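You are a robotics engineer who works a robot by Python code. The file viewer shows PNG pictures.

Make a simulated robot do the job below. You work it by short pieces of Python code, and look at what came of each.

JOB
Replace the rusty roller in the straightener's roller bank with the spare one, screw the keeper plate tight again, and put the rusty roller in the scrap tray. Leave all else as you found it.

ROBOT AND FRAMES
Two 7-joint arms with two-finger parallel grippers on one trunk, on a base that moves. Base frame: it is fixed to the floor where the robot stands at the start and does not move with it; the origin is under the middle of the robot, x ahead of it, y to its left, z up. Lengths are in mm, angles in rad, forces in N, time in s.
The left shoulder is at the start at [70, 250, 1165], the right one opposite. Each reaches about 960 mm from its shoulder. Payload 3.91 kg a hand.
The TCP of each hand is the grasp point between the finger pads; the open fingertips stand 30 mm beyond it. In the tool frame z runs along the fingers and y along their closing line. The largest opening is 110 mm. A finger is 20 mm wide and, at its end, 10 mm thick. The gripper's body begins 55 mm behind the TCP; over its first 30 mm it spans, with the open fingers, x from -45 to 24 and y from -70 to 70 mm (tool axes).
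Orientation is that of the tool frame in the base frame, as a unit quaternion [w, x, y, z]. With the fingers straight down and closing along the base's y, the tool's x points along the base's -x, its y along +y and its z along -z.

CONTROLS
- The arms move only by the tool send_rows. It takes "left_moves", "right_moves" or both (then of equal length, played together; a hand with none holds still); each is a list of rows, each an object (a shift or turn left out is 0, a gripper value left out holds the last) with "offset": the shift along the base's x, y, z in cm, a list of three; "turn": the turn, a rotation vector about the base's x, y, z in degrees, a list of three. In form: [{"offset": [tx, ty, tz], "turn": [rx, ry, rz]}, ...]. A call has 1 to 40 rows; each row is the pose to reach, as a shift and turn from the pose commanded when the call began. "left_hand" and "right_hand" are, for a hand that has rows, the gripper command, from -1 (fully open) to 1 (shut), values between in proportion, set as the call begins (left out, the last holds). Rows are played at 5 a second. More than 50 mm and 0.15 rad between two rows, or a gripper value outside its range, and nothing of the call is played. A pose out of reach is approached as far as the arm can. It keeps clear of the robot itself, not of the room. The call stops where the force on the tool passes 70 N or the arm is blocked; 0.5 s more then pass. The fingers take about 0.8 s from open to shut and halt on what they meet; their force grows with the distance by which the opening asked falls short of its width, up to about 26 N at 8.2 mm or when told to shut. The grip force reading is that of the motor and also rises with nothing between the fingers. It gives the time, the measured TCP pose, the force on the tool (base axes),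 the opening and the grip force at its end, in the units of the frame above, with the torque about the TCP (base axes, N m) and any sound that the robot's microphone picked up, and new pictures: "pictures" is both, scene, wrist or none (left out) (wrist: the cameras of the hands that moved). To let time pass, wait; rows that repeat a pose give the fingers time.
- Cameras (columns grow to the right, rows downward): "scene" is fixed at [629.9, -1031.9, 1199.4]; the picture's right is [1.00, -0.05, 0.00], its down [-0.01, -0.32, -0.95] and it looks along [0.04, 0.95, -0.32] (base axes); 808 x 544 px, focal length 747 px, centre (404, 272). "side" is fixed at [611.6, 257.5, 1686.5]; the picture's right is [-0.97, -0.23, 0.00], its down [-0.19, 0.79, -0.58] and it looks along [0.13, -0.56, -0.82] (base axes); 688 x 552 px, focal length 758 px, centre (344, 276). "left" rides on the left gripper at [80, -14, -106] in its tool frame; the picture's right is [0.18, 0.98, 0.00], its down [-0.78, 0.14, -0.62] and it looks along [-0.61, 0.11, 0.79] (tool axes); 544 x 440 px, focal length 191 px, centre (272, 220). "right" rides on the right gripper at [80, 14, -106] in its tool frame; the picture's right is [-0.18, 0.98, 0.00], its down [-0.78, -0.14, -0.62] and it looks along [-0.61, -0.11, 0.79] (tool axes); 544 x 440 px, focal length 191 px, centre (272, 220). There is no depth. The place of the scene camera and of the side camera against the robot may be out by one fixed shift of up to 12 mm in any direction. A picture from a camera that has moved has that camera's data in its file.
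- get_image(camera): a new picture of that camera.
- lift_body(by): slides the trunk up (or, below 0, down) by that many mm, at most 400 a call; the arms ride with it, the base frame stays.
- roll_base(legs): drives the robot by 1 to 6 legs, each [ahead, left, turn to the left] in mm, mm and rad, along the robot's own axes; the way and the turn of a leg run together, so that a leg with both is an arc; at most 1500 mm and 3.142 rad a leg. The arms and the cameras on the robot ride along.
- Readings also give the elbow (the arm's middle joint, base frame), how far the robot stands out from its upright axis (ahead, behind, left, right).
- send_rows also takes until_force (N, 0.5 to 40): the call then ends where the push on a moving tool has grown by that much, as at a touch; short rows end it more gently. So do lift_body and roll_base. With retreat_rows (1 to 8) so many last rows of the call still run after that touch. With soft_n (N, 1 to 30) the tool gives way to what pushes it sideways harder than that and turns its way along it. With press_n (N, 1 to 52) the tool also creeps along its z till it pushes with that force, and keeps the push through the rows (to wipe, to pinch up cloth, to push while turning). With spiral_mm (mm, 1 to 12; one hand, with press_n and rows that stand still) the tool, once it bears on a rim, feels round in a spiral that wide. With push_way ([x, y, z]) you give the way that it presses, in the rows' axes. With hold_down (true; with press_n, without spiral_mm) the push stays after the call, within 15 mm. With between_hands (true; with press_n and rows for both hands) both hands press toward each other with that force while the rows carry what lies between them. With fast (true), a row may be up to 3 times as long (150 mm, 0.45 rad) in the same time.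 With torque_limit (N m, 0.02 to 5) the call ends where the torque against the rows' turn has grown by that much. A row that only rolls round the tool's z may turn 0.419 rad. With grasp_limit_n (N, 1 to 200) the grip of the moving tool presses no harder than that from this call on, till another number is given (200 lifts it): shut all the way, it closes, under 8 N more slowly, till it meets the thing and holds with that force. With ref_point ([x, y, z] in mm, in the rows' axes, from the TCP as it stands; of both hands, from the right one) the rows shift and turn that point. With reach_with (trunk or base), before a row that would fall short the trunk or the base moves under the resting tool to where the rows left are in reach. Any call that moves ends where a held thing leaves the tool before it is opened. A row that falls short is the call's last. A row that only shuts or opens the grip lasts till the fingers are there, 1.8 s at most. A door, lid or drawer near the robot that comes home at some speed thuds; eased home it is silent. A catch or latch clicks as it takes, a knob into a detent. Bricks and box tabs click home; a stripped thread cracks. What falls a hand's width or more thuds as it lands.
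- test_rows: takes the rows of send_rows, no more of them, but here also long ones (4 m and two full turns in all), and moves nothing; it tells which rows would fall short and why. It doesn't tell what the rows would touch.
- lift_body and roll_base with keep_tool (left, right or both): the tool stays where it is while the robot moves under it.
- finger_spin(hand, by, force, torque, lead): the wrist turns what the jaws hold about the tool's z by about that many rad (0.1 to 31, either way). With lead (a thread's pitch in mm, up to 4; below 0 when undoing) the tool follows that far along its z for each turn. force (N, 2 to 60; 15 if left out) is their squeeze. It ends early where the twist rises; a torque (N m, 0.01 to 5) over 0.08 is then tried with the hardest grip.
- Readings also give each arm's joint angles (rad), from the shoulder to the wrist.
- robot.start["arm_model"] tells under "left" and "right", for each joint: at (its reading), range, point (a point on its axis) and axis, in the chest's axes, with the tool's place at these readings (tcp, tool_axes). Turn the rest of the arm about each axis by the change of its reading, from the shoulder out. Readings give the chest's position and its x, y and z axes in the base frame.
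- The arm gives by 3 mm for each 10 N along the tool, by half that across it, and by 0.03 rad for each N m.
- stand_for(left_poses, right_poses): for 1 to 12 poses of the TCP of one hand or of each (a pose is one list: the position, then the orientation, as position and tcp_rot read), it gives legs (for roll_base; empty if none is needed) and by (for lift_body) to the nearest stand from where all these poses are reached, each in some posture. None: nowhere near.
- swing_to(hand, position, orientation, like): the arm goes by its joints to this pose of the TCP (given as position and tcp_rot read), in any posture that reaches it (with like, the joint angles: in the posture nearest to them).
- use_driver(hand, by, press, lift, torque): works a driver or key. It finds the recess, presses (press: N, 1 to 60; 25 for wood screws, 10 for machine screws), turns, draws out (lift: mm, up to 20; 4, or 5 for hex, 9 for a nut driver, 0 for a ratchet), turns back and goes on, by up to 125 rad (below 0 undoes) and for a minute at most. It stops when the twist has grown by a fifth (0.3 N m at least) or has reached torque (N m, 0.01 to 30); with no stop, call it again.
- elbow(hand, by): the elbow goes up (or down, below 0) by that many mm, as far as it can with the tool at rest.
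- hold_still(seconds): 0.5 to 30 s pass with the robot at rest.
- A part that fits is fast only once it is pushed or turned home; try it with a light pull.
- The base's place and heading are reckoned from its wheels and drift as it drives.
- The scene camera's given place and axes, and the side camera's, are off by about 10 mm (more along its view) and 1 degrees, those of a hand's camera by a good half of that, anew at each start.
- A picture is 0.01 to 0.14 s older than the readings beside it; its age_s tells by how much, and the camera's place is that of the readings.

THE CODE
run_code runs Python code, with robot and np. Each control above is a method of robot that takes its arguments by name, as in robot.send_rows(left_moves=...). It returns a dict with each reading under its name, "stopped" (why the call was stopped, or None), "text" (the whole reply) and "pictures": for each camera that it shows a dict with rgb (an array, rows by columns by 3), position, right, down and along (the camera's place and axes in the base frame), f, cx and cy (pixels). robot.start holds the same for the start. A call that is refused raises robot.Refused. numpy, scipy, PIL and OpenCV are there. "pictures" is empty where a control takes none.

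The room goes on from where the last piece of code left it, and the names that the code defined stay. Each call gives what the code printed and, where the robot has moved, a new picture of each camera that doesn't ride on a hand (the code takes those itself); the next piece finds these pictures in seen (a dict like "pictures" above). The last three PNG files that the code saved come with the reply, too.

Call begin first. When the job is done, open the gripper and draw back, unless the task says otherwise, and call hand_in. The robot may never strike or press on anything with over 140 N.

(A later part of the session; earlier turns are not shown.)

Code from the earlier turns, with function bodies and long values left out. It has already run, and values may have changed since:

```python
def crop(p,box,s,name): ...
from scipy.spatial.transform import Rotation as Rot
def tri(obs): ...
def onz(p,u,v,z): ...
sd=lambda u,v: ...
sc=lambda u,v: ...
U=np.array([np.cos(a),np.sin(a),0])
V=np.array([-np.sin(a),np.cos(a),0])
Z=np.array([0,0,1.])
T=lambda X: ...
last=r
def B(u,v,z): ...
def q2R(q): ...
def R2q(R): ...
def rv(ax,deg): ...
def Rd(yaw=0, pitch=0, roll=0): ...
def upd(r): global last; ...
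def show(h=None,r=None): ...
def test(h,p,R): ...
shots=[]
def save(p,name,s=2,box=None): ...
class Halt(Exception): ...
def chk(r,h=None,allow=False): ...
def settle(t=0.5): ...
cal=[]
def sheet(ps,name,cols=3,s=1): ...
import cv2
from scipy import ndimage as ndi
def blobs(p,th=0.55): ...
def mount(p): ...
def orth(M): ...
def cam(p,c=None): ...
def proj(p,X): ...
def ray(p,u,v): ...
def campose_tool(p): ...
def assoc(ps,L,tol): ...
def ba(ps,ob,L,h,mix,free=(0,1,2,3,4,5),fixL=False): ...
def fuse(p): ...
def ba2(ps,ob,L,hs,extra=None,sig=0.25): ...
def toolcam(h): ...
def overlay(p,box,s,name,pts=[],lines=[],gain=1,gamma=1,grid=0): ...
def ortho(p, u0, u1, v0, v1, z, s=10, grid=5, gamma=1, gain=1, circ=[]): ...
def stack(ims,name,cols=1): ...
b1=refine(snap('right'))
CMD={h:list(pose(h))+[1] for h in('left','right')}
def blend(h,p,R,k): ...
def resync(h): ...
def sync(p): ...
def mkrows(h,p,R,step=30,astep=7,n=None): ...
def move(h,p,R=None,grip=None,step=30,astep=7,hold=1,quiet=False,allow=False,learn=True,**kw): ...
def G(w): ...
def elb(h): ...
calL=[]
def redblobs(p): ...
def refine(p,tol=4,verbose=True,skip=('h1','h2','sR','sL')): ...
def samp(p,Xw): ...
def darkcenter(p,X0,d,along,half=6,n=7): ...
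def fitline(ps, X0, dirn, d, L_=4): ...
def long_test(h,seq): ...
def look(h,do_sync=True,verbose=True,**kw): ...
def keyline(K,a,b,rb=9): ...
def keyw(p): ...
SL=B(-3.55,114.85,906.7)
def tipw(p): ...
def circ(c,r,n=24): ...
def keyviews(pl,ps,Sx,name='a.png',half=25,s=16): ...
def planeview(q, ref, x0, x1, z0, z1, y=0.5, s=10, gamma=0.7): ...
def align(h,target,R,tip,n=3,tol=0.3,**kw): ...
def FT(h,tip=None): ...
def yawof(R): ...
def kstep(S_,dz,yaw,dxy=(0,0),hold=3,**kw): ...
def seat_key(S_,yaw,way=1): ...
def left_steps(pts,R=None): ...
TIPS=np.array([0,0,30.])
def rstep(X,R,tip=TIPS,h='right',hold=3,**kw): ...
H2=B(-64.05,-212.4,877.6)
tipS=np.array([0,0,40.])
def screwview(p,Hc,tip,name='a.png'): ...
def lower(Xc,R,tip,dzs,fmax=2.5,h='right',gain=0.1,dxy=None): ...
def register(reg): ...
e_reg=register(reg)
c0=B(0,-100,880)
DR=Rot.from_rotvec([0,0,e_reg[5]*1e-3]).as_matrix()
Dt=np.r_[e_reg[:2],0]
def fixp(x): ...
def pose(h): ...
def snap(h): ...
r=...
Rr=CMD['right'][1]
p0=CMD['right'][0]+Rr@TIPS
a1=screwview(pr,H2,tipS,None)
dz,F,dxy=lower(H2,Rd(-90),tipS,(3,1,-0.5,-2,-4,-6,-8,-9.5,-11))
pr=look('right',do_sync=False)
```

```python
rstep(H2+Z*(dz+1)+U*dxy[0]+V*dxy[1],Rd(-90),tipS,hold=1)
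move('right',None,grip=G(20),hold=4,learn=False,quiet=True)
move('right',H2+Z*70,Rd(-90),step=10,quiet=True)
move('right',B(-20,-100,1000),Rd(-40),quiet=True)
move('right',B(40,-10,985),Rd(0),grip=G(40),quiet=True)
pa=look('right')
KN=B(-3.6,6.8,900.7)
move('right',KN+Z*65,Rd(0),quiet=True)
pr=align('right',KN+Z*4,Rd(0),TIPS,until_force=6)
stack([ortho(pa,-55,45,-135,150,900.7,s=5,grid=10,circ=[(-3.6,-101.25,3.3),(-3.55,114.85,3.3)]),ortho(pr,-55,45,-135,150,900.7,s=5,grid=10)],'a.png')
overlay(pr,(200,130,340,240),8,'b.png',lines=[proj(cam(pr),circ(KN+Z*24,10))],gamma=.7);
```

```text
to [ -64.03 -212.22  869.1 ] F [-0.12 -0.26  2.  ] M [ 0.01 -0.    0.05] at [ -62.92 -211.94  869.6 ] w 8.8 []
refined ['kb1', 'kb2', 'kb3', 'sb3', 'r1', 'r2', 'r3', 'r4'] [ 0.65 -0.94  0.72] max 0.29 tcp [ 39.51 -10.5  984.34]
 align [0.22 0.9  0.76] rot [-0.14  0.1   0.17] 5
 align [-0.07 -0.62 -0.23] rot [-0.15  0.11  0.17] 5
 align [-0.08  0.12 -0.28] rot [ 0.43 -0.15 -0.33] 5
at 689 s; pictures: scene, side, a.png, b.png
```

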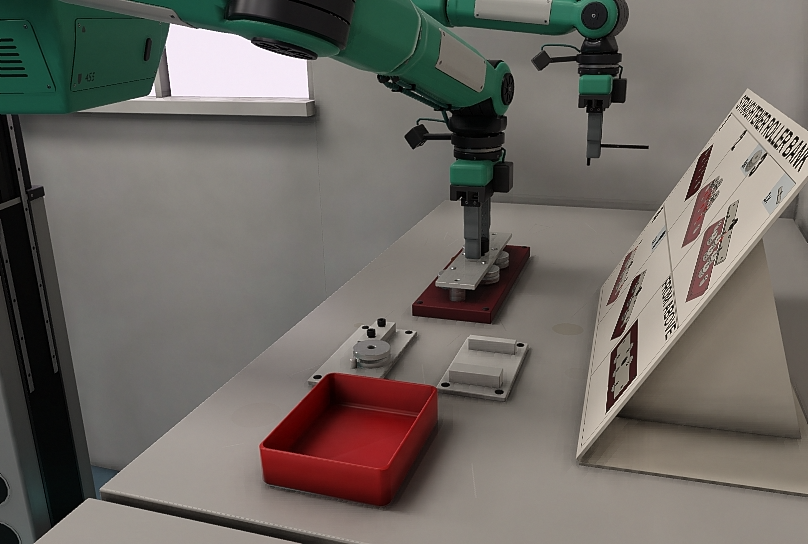

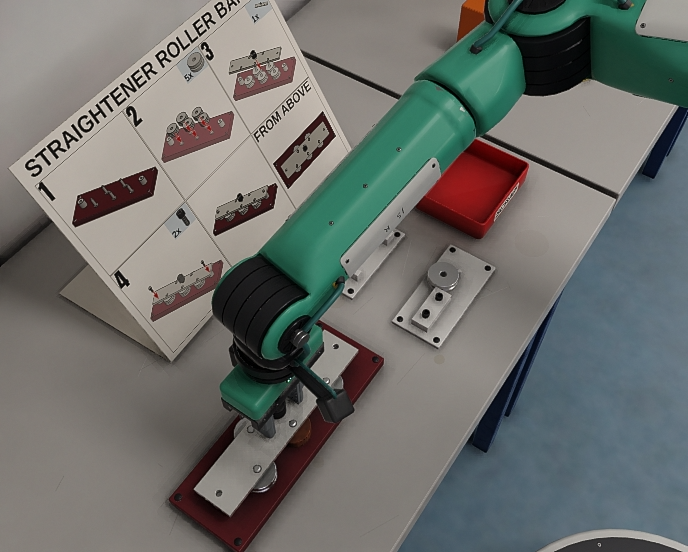

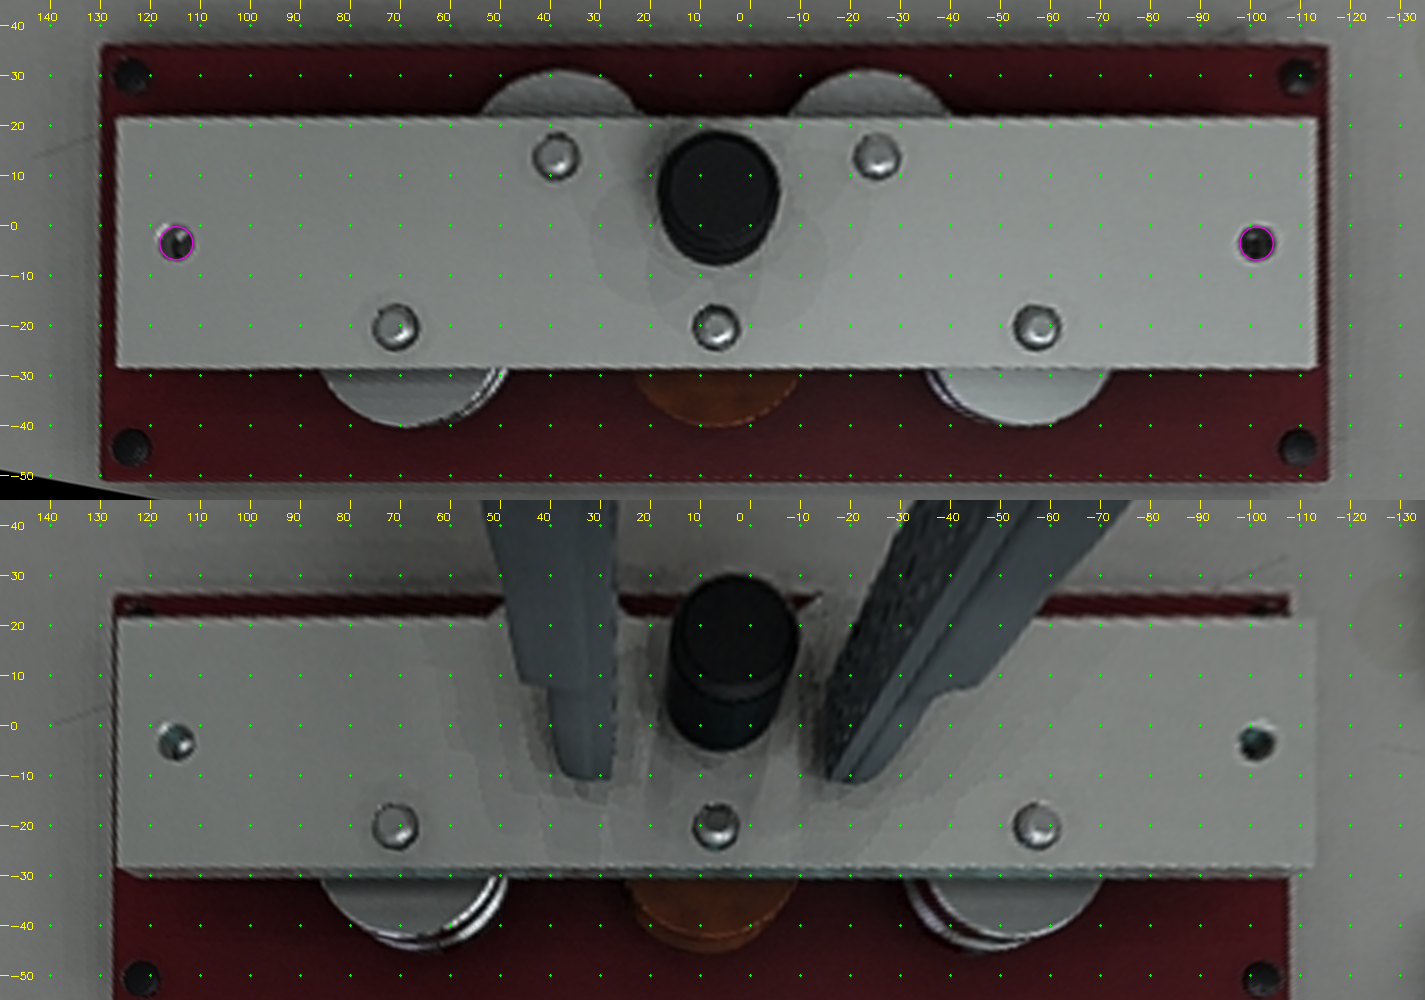

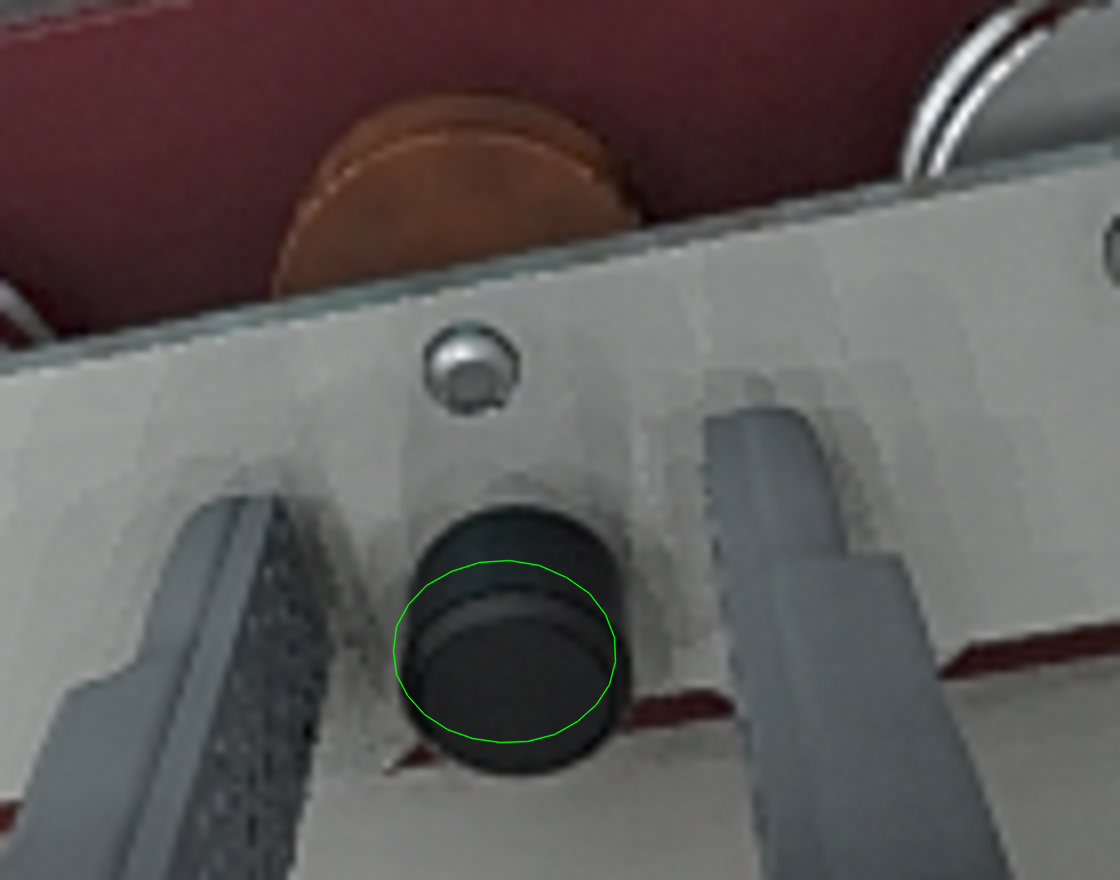

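```python
def darkblob(p,X0,r=30,th=55):
    c=cam(p);x,y=proj(c,X0)
    if not(25<x<519 and 20<y<200):return None
    g=cv2.resize(p['rgb'].astype(np.float32).max(2),None,fx=4,fy=4,interpolation=cv2.INTER_CUBIC)
    m=ndi.binary_opening(g<th,np.ones((9,9)));lab,n=ndi.label(m);i=lab[int(y*4),int(x*4)]
    if i==0:return None
    yy,xx=np.where(lab==i);return c,(xx.mean()+.5)/4,(yy.mean()+.5)/4,len(xx)/16
o=[darkblob(p,B(0,7,916)) for p in cal+calL+[pa,pr,b1]];o=[x for x in o if x and x[3]<1500]
print([round(x[3]) for x in o]);x,r_=tri([x[:3] for x in o]);print(T(x),r_)
o=[a for a,b in zip(o,r_) if b<1.2*np.median(r_)+.1];x,r_=tri([x[:3] for x in o]);print(T(x),r_)
KC=x.copy()
stack([overlay(q,tuple((np.r_[proj(cam(q),KC)-25,proj(cam(q),KC)+25]).astype(int)),12,None,lines=[proj(cam(q),circ(KC+Z*8,10)),proj(cam(q),circ(KC-Z*8,10))],gamma=.7) for q in (pa,cal[0],cal[2],b1)],'a.png',2)
```

```text
[995, 778, 833, 576, 710, 448, 945, 689, 686]
[  2.43   3.77 920.08] [2.28 3.95 2.02 2.86 1.91 4.34 2.96 2.6  3.66]
[  1.32   3.44 920.16] [2.8  0.98 2.02 0.83 2.07 3.56]
at 689 s; pictures: a.png
```

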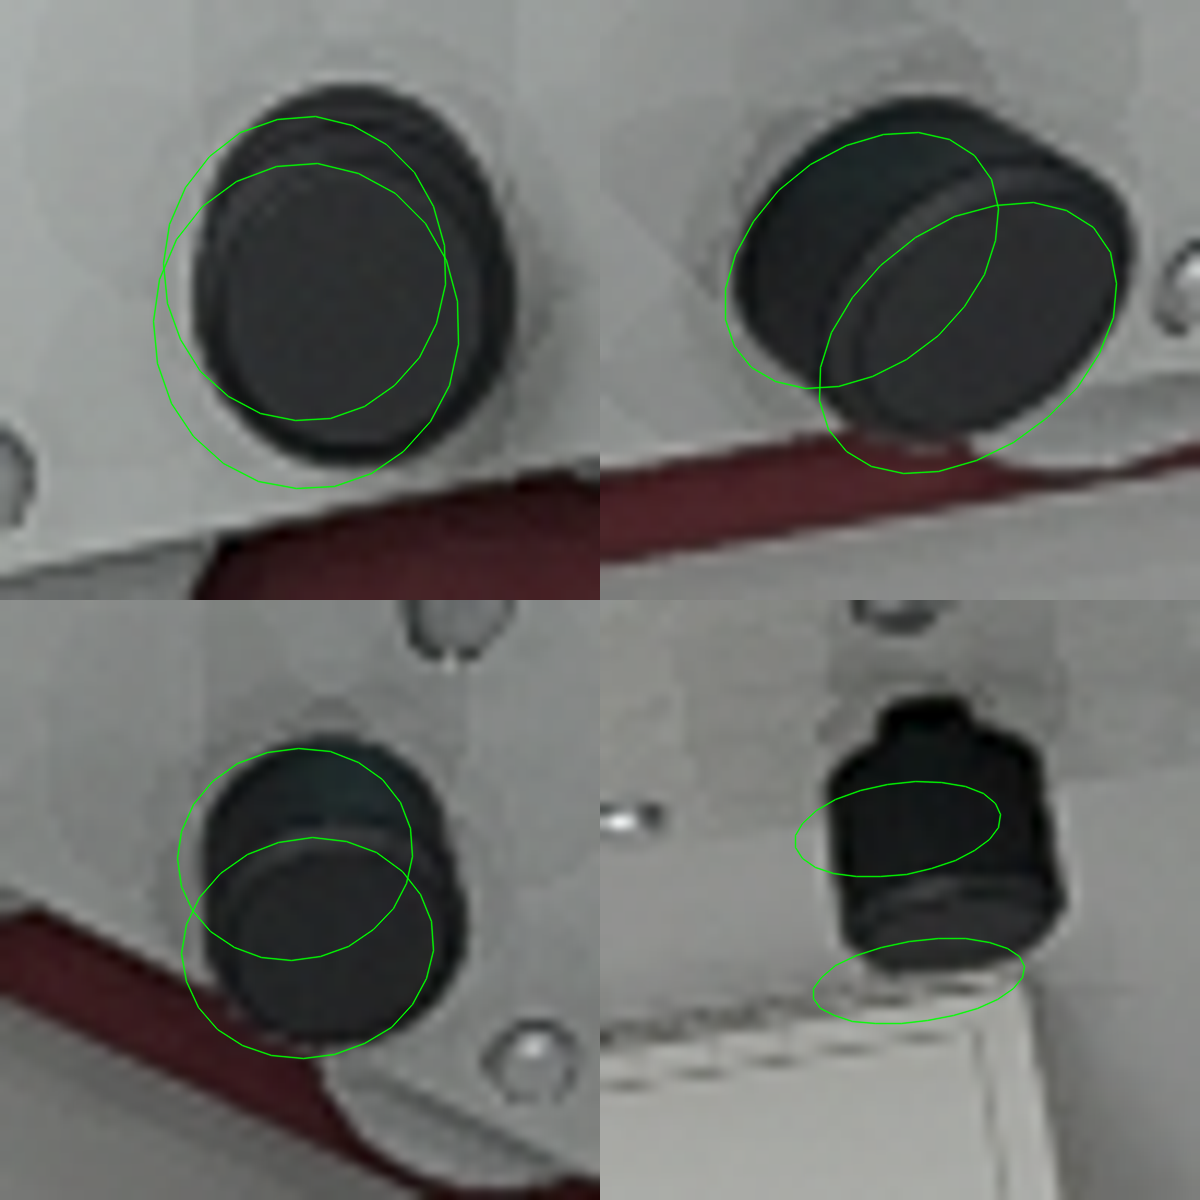

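```python
o=[]
for q,(x,y) in zip((pa,cal[0],cal[2],b1),((352,318),(378,312),(330,345),(355,328))):
    c=cam(q);b0=(proj(c,KC)-25).astype(int);o.append((c,b0[0]+x/12,b0[1]+y/12))
x,r_=tri(o);print(T(x),r_);KT=x
stack([overlay(q,tuple((np.r_[proj(cam(q),KC)-25,proj(cam(q),KC)+25]).astype(int)),12,None,lines=[proj(cam(q),circ(KT-Z*2,11)),proj(cam(q),circ(KT-Z*18,11))],gamma=.7) for q in (pa,cal[0],pr,b1)],'a.png',2)
```

```text
[  2.15   6.92 922.73] [0.53 0.39 0.31 0.62]
at 689 s; pictures: a.png
```

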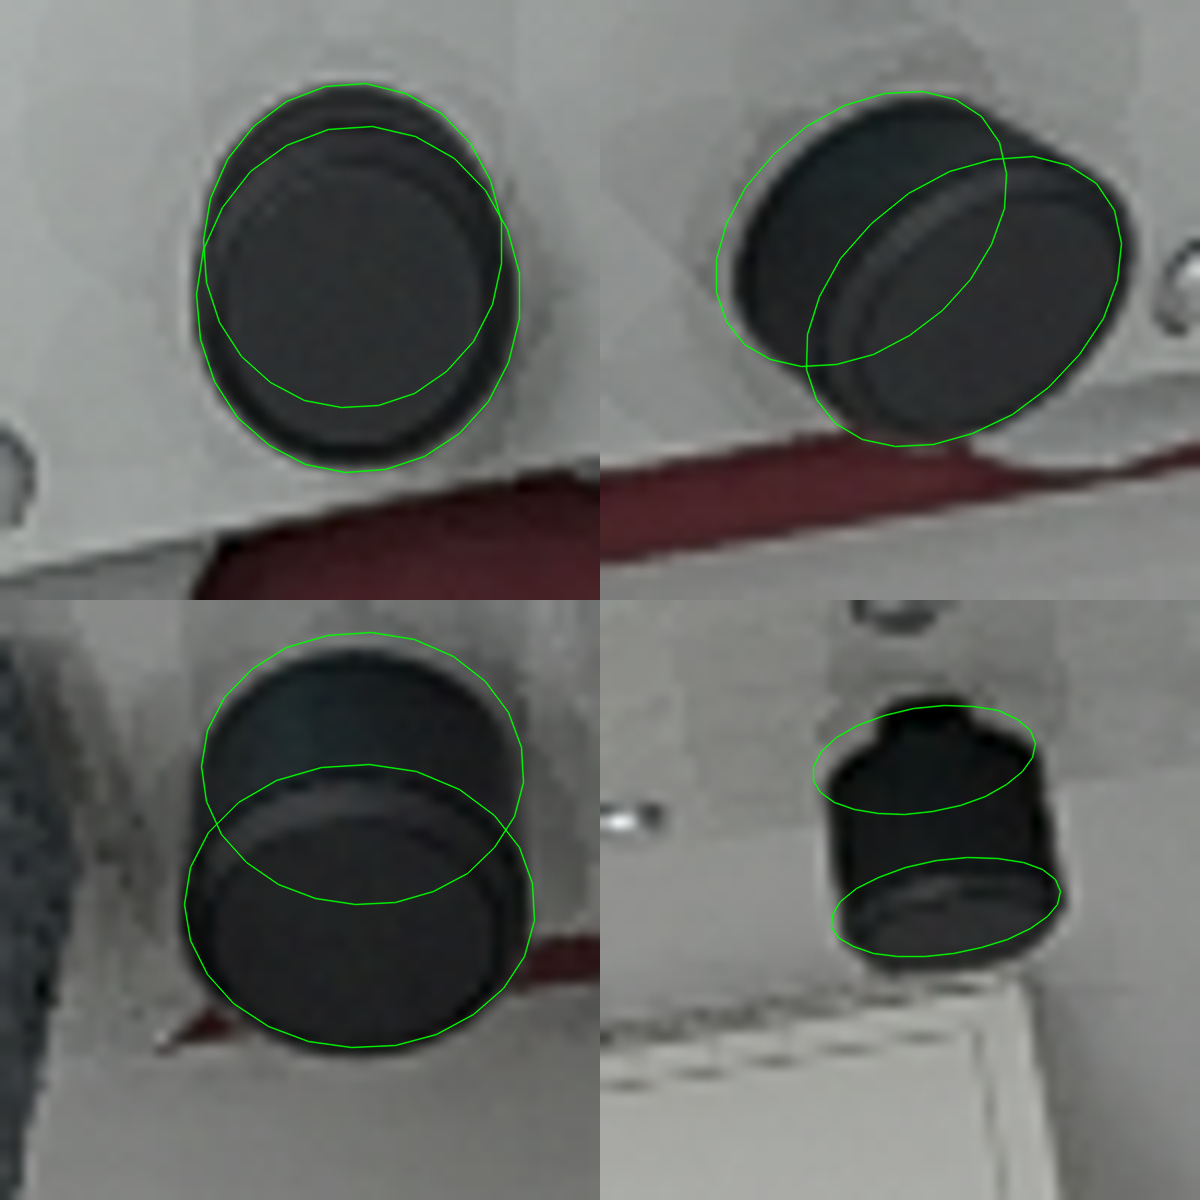

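```python
KN=B(1.6,6.8,900.7)
pr=align('right',KN+Z*4,Rd(0),TIPS,n=2)
move('right',None,grip=1,hold=6,learn=False,grasp_limit_n=200)
pg=look('right',do_sync=False)
dxy=np.zeros(2)
for dz in (5,7,9,12,16,25,45):
    F,M=rstep(KN+Z*dz+U*dxy[0]+V*dxy[1],Rd(0))
    if F[2]<-12:raise Halt('stuck')
pu=look('right')
stack([overlay(q,(80,40,480,250),3,None,gamma=.8) for q in (pg,pu)],'a.png')
```

```text
align [-0.83  0.07 -0.37] rot [-0.11 -0.27  0.16] 5
 align [ 0.71 -0.82  0.62] rot [-0.28  0.25  0.17] 5
right T [  3.77   4.98 935.1 ] z [-0.01 -0.01 -1.  ] x [-1.   -0.    0.01] F [-1.15  0.2   0.5 ] M [0.01 0.01 0.  ] w 20.8 g 25.5 q [ 1.4   0.19 -1.81  1.33 -1.68  1.28 -1.76]
["right joints allow a turn about the tool's z of: [5.236, -1.222]", 'stops so far: 1']
refined ['kb2', 'kb3', 'sb3', 'r1', 'r3'] [ 0.09 -0.3   0.29] max 0.08 tcp [  2.78   6.6  935.4 ]
to [  1.6   6.8 905.7] F [ 0.61 -0.7   0.22] M [-0.17  0.02  0.07] at [  3.28   7.04 905.1 ] w 20.8 []
to [  1.6   6.8 907.7] F [ 0.7  -0.78 -2.33] M [ 0.04 -0.04  0.09] at [  1.79   6.55 905.9 ] w 20.8 []
to [  1.6   6.8 909.7] F [ 0.61 -1.21 -2.45] M [-0.02 -0.03  0.1 ] at [  1.7    7.31 909.  ] w 20.8 []
to [  1.6   6.8 912.7] F [ 0.51 -0.11 -1.96] M [-0.01 -0.03 -0.01] at [  2.74   8.53 912.2 ] w 20.8 []
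to [  1.6   6.8 916.7] F [-0.08 -0.35 -1.96] M [ 0.03 -0.02  0.  ] at [  3.21   9.25 915.7 ] w 20.8 []
to [  1.6   6.8 925.7] F [ 0.26 -0.1  -1.93] M [ 0.03  0.01 -0.02] at [  2.25   8.12 925.8 ] w 20.8 []
to [  1.6   6.8 945.7] F [-0.05 -0.46 -1.23] M [ 0.    0.   -0.02] at [  2.71   5.83 946.6 ] w 20.8 []
refined ['kb1', 'kb2', 'kb3', 'sb2', 'sb3', 'r1', 'r3'] [ 0.03 -0.25  0.32] max 0.1 tcp [  2.19   5.54 976.7 ]
at 700 s; pictures: scene, side, a.png
```

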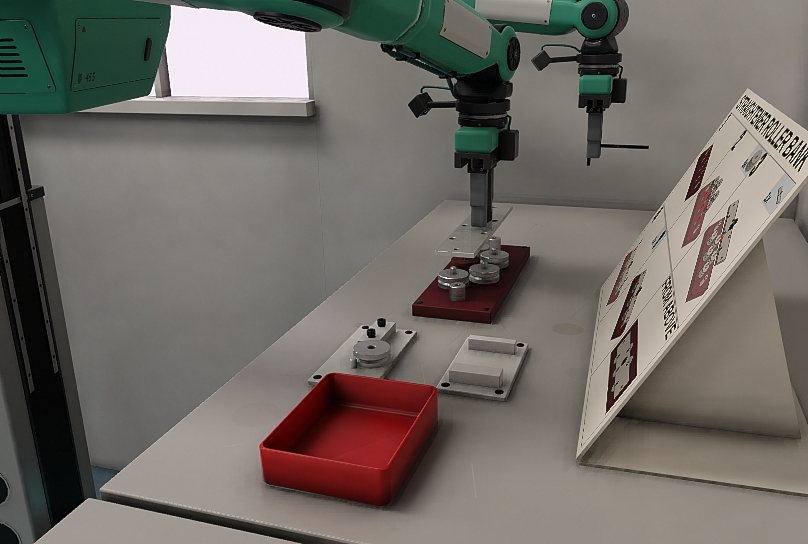

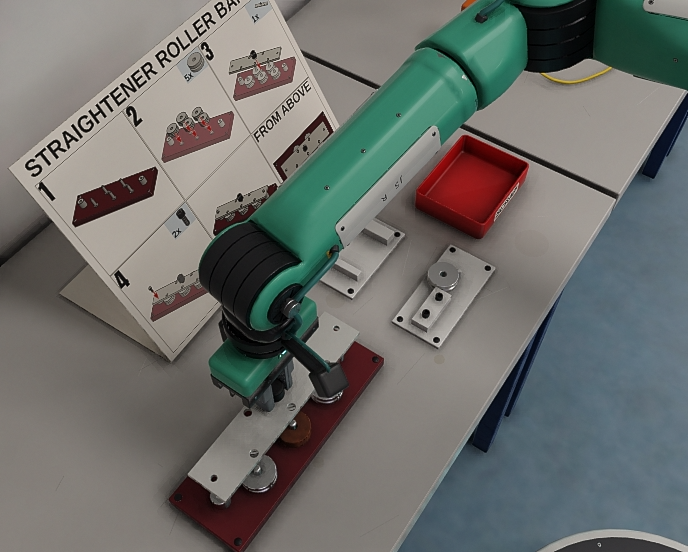

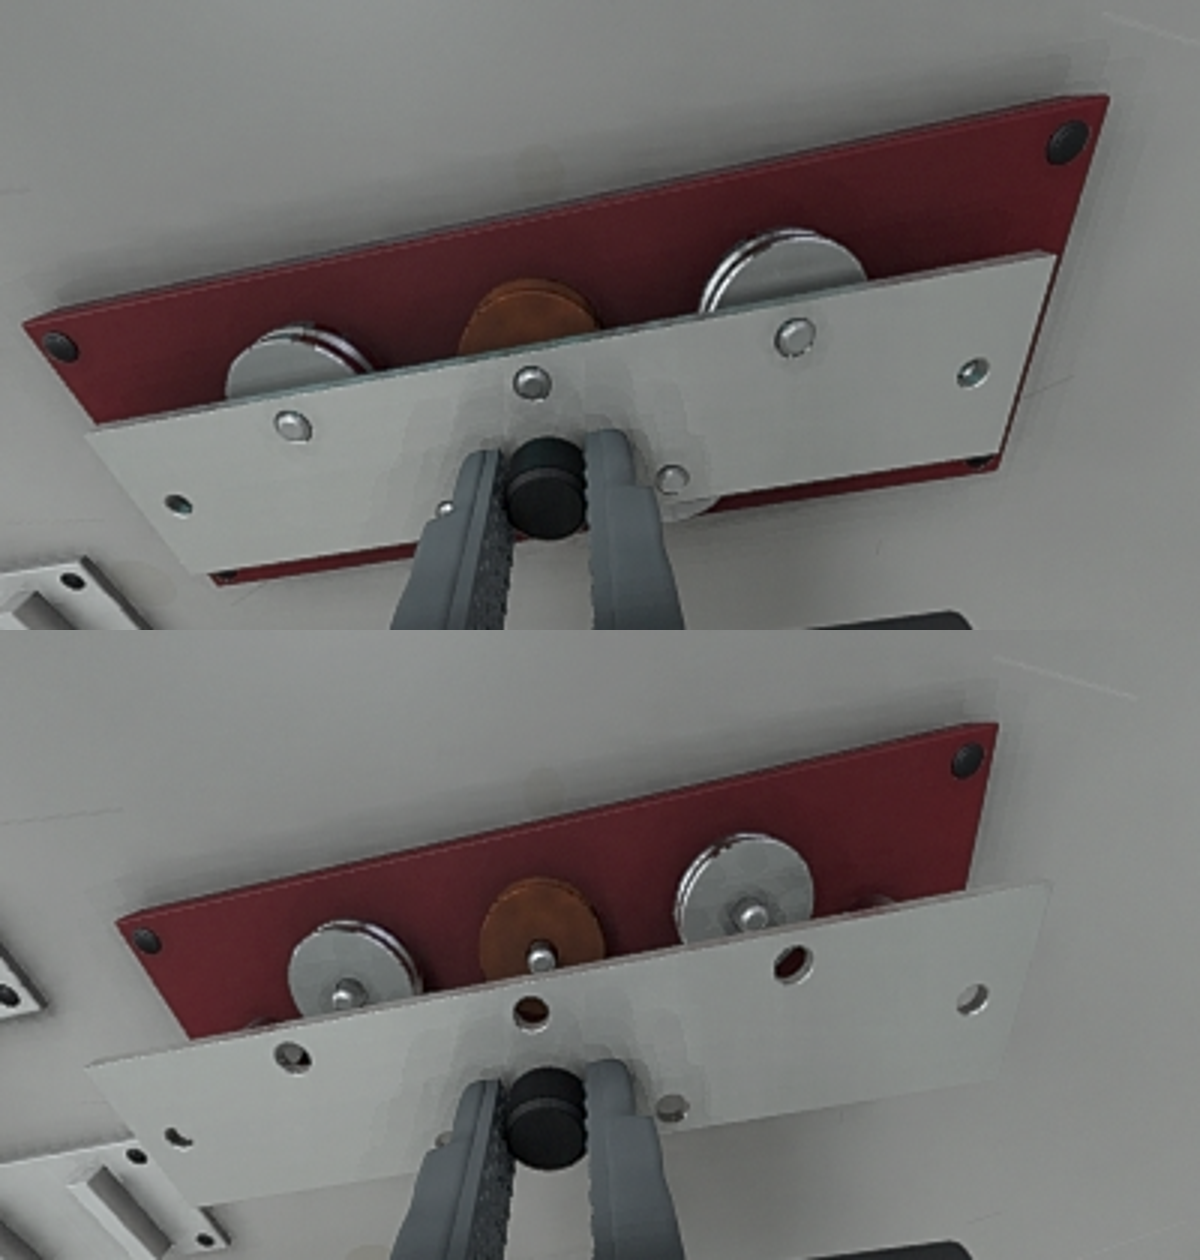

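```python
KP=B(-115,6.8,866.7)
move('right',KP+Z*(30+75),Rd(0),quiet=True,step=20)
move('right',KP+Z*(30+14),Rd(0),quiet=True,step=15,until_force=5)
dz,F,dxy=lower(KP,Rd(0),TIPS,(9,7,5.5,4.5,3.5,2.5,1.5,0.5,-0.5),fmax=0.5,gain=0)
pd_=look('right',do_sync=False)
```

```text
to [-115.     6.8  875.7] F [ 0.14 -0.22 -2.34] M [ 0.01 -0.01 -0.01] at [-114.59    8.81  874.7 ] w 20.8 []
to [-115.     6.8  873.7] F [-0.07 -0.27 -1.81] M [-0.   -0.01  0.02] at [-113.86    9.42  873.3 ] w 20.8 []
to [-115.     6.8  872.2] F [-0.07 -0.01 -2.25] M [ 0.04 -0.02  0.  ] at [-114.14    7.92  870.9 ] w 20.8 []
to [-115.     6.8  871.2] F [ 0.18 -0.1  -1.51] M [ 0.14 -0.01  0.02] at [-114.88    7.91  871.2 ] w 20.8 []
to [-115.     6.8  870.2] F [ 0.18 -0.22 -0.61] M [0.23 0.06 0.03] at [-114.51    9.02  870.  ] w 20.8 []
to [-115.     6.8  869.2] F [-0.07  0.65  2.42] M [-0.11  0.15 -0.01] at [-114.54    9.04  869.9 ] w 20.8 []
refined ['r3'] [ 0.12 -0.23 -0.06] max 0.01 tcp [-115.01    8.45  900.09]
at 710 s; pictures: scene, side
```

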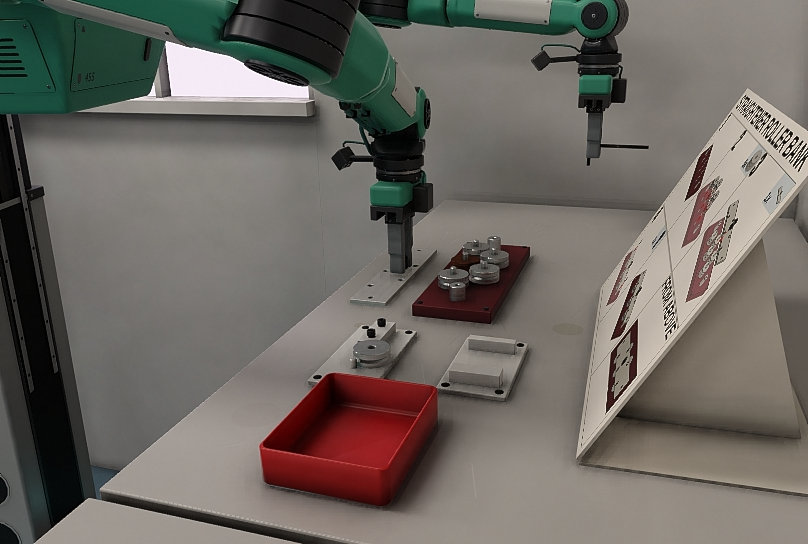

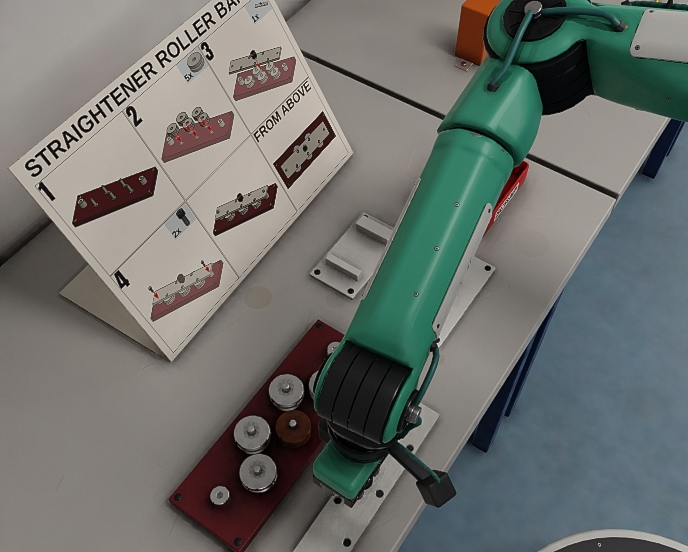

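```python
move('right',None,grip=G(45),hold=4,learn=False,quiet=True)
move('right',KP+Z*(30+75),Rd(0),quiet=True,step=15)
move('right',B(45,-10,975),Rd(0),quiet=True)
o1=look('right')
move('right',B(-20,6,975),Rd(-90),quiet=True)
o2=look('right')
move('right',B(-50,0,955),Rd(0,25),quiet=True)
o3=look('right')
PINS=[(-20.6,6.8),(-20.6,70.8),(-20.6,-57.2),(13.4,38.8),(13.4,-25.2)]
stack([ortho(q,-55,45,-135,150,892,s=5,grid=10,circ=[(u,v,20) for u,v in PINS]) for q in (o1,o2)],'a.png')
overlay(o3,(120,40,440,220),5,'b.png',gamma=.8);
```

```text
refined ['kb1', 'kb2', 'kb3', 'sb3', 'r1', 'r2', 'r3', 'r4'] [-0.7  -0.77  0.12] max 0.25 tcp [ 45.84  -9.77 972.57]
refined ['r1'] [ 0.16 -0.26  0.22] max 0.04 tcp [-20.02   6.49 976.57]
refined ['r3'] [ 0.48 -0.21  0.21] max 0.03 tcp [-51.35   0.55 956.51]
at 723 s; pictures: scene, side, a.png, b.png
```

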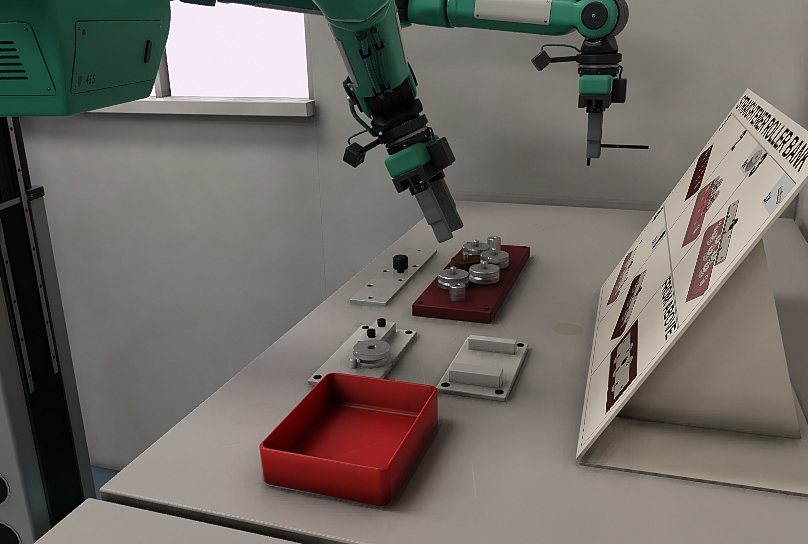

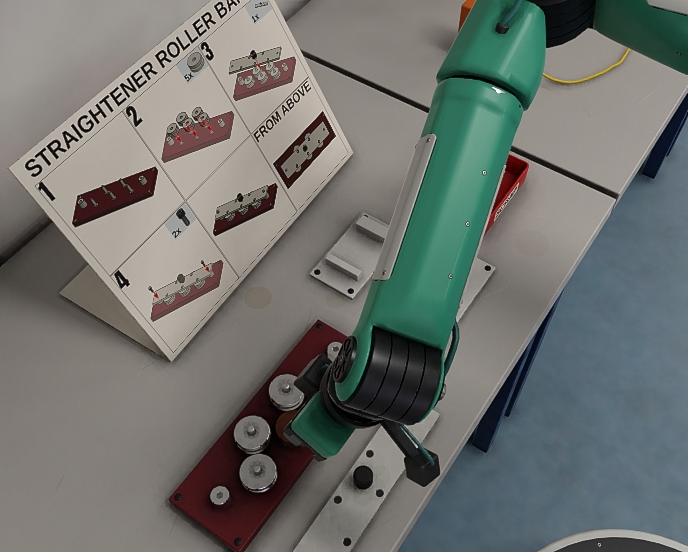

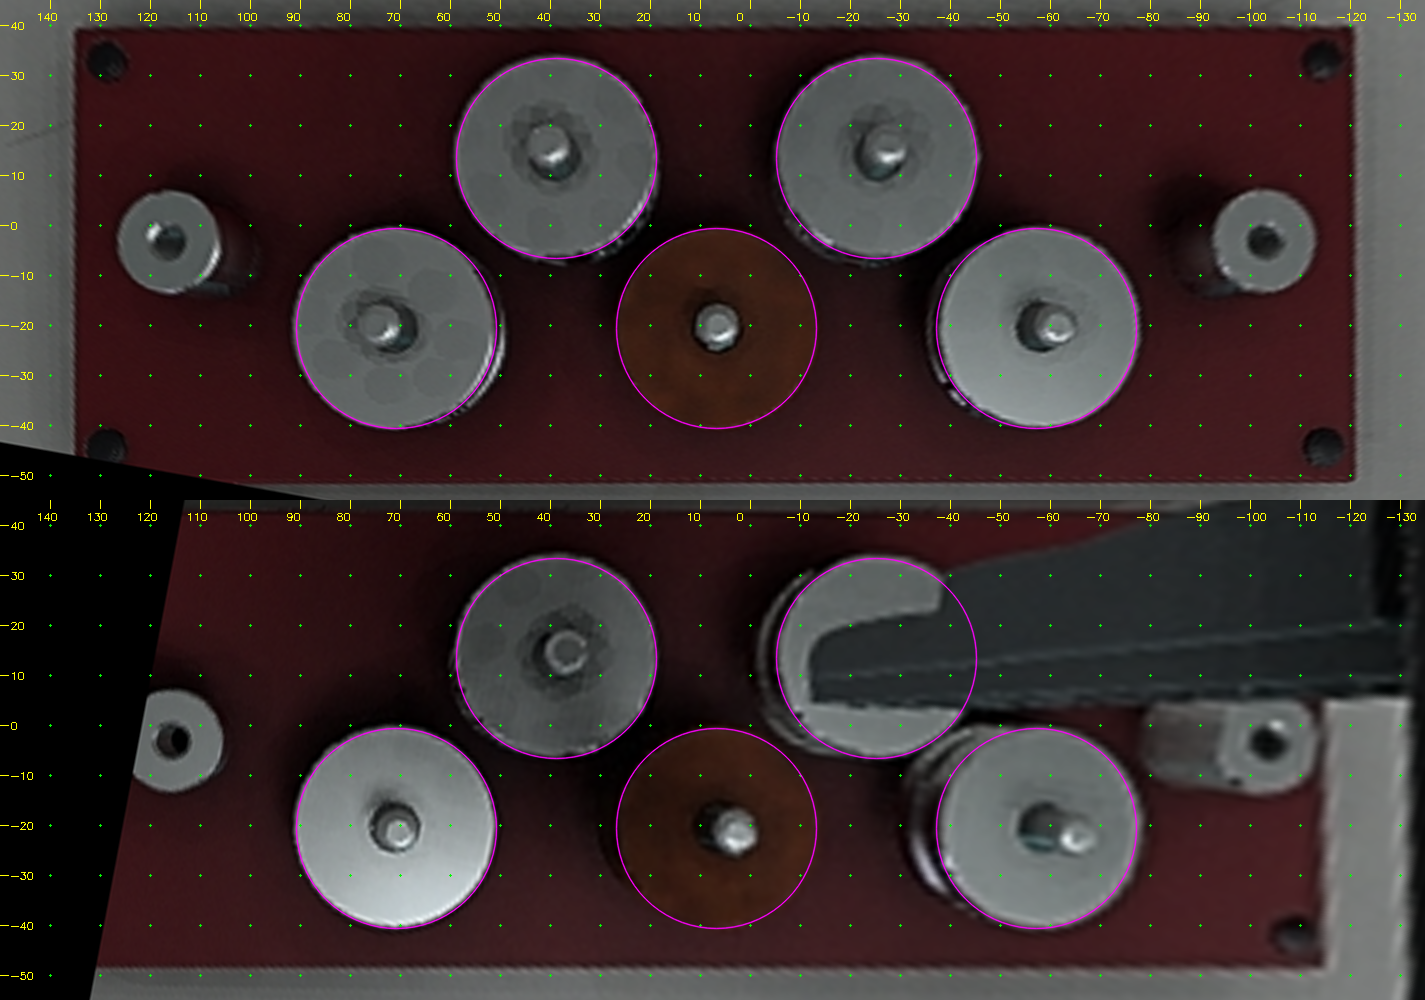

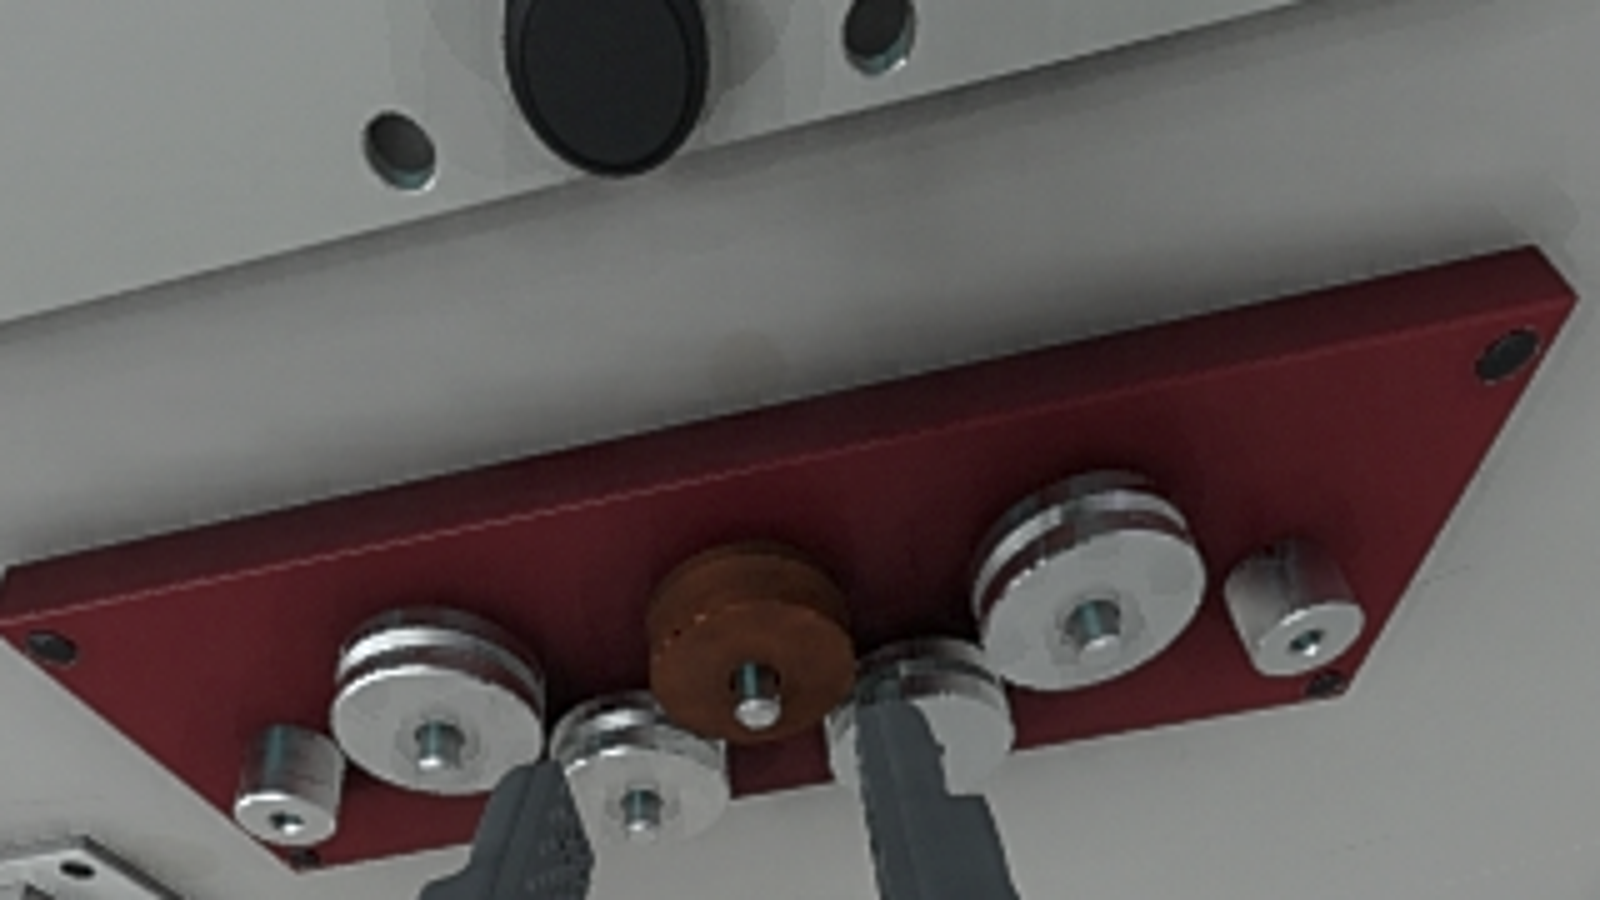

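```python
PIN=B(-20.6,6.8,876)
move('right',PIN+Z*(30+60),Rd(0),grip=G(52),quiet=True)
pr=align('right',PIN+Z*22,Rd(0),TIPS,n=2)
pr=align('right',PIN+Z*2.5,Rd(0),TIPS,n=2,until_force=5)
move('right',None,grip=1,hold=6,learn=False)
pg2=look('right',do_sync=False)
dxy=np.zeros(2)
for dz in (4,6,10,15,22,32,50):
    F,M=rstep(PIN+Z*dz+U*dxy[0]+V*dxy[1],Rd(0),hold=2)
    if np.linalg.norm(F[:2])>0.8:dxy+=F[:2]*.1
    if F[2]<-12:raise Halt('stuck')
pu2=look('right')
stack([overlay(q,(180,90,360,250),5,None,gamma=.8) for q in (pg2,pu2)],'a.png',2)
```

```text
align [-1.38  0.57  1.42] rot [ 0.2  -0.13 -0.07] 5
 align [0.68 0.51 0.02] rot [ 0.21 -0.13 -0.06] 6
 align [-0.67 -0.48 -0.52] rot [-0.    0.46 -0.06] 3
 align [ 0.66 -0.37 -0.43] rot [-0.39 -0.19 -0.07] 3
right T [-18.93   6.34 907.8 ] z [ 0.01 -0.01 -1.  ] x [-1.    0.   -0.01] F [-1.1  -0.21  0.5 ] M [0.01 0.04 0.01] w 39.1 g 26.1 q [ 1.45  0.16 -1.96  1.38 -1.63  1.15 -1.68]
["right joints allow a turn about the tool's z of: [4.712, -1.222]", 'stops so far: 1']
refined ['kb3', 'r1', 'r3', 'r4'] [-0.15 -1.52  0.36] max 0.08 tcp [-19.93   7.13 908.09]
to [-20.6   6.8 880. ] F [ 0.98 -0.71 -1.36] M [0.03 0.01 0.01] at [-19.92   7.37 879.8 ] w 39.1 []
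to [-20.5    6.73 882.  ] F [ 0.11 -0.49 -1.31] M [-0.   -0.01 -0.04] at [-19.14   7.42 883.3 ] w 39.1 []
to [-20.5    6.73 886.  ] F [-0.13  0.26 -1.42] M [-0.02 -0.03  0.01] at [-19.19   7.29 885.7 ] w 39.1 []
to [-20.5    6.73 891.  ] F [ 0.64  0.15 -1.33] M [0.02 0.03 0.01] at [-20.04   7.22 890.5 ] w 39.1 []
to [-20.5    6.73 898.  ] F [ 0.08 -0.11 -0.98] M [ 0.01 -0.02 -0.04] at [-18.11   8.08 898.  ] w 39.1 []
to [-20.5    6.73 908.  ] F [ 0.27 -0.01 -0.82] M [-0.01 -0.01 -0.01] at [-21.     8.63 908.4 ] w 39.1 []
to [-20.5    6.73 926.  ] F [-0.25 -0.07 -1.25] M [-0.02 -0.03  0.01] at [-20.05   8.93 926.3 ] w 39.1 []
refined ['kb2', 'kb3', 'sb2', 'sb3', 'r1', 'r2', 'r3', 'r4'] [-0.25 -1.09  0.24] max 0.23 tcp [-20.78   7.79 956.02]
at 738 s; pictures: scene, side, a.png
```

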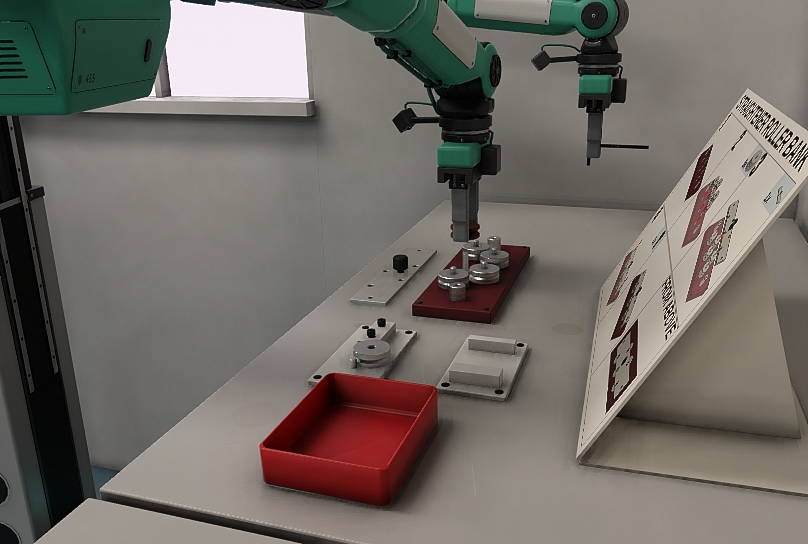

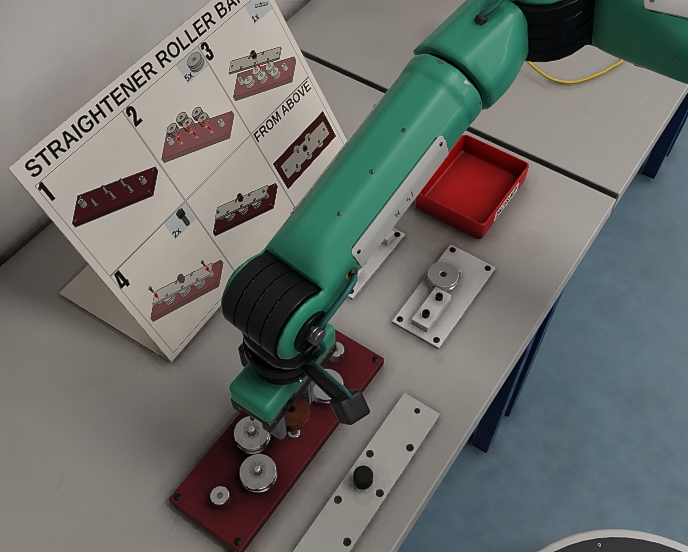

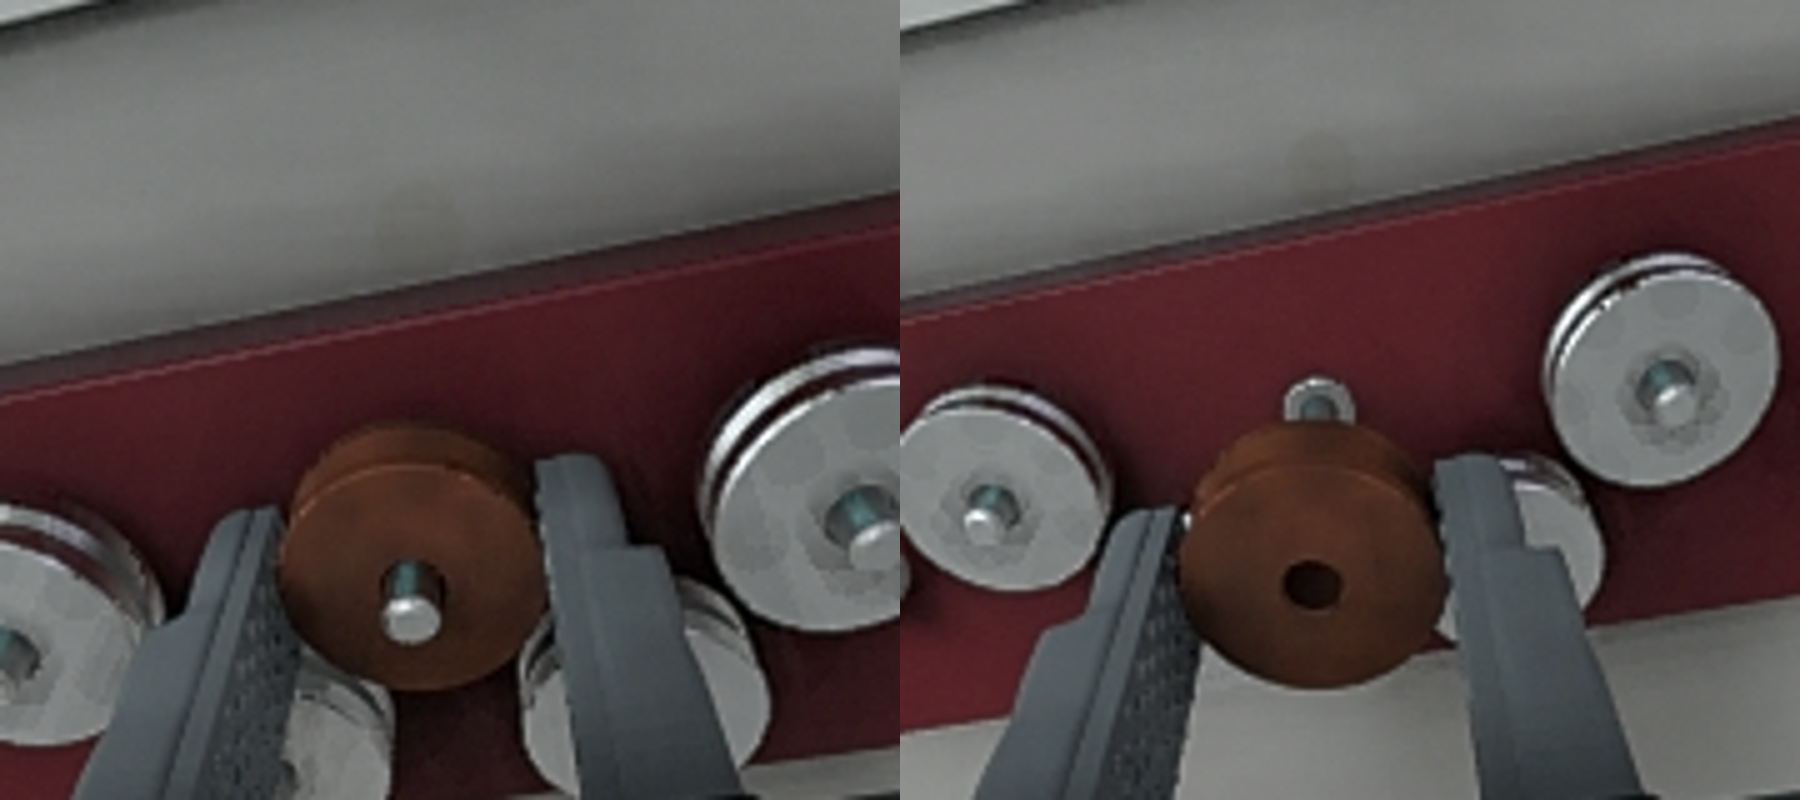

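```python
TR=B(-4,-436,863)
move('right',B(-20,0,990),Rd(0),quiet=True)
print(test('right',TR+Z*100,Rd(0)))
move('right',B(-10,-300,990),Rd(0),quiet=True);print(elb('right'))
move('right',TR+Z*100,Rd(0),quiet=True);print(elb('right'))
pt=look('right')
stack([ortho(pt,-70,70,-520,-350,896,s=5,grid=10)],'a.png')
```

```text
every row is in reach
[-166.16 -608.25 1326.2 ]
[-242.28 -681.17 1309.1 ]
refined ['kb1', 'kb3', 'sb1', 'sb4'] [-0.08 -0.27 -0.02] max 0.34 tcp [  -3.9  -436.2   961.86]
at 744 s; pictures: scene, side, a.png
```

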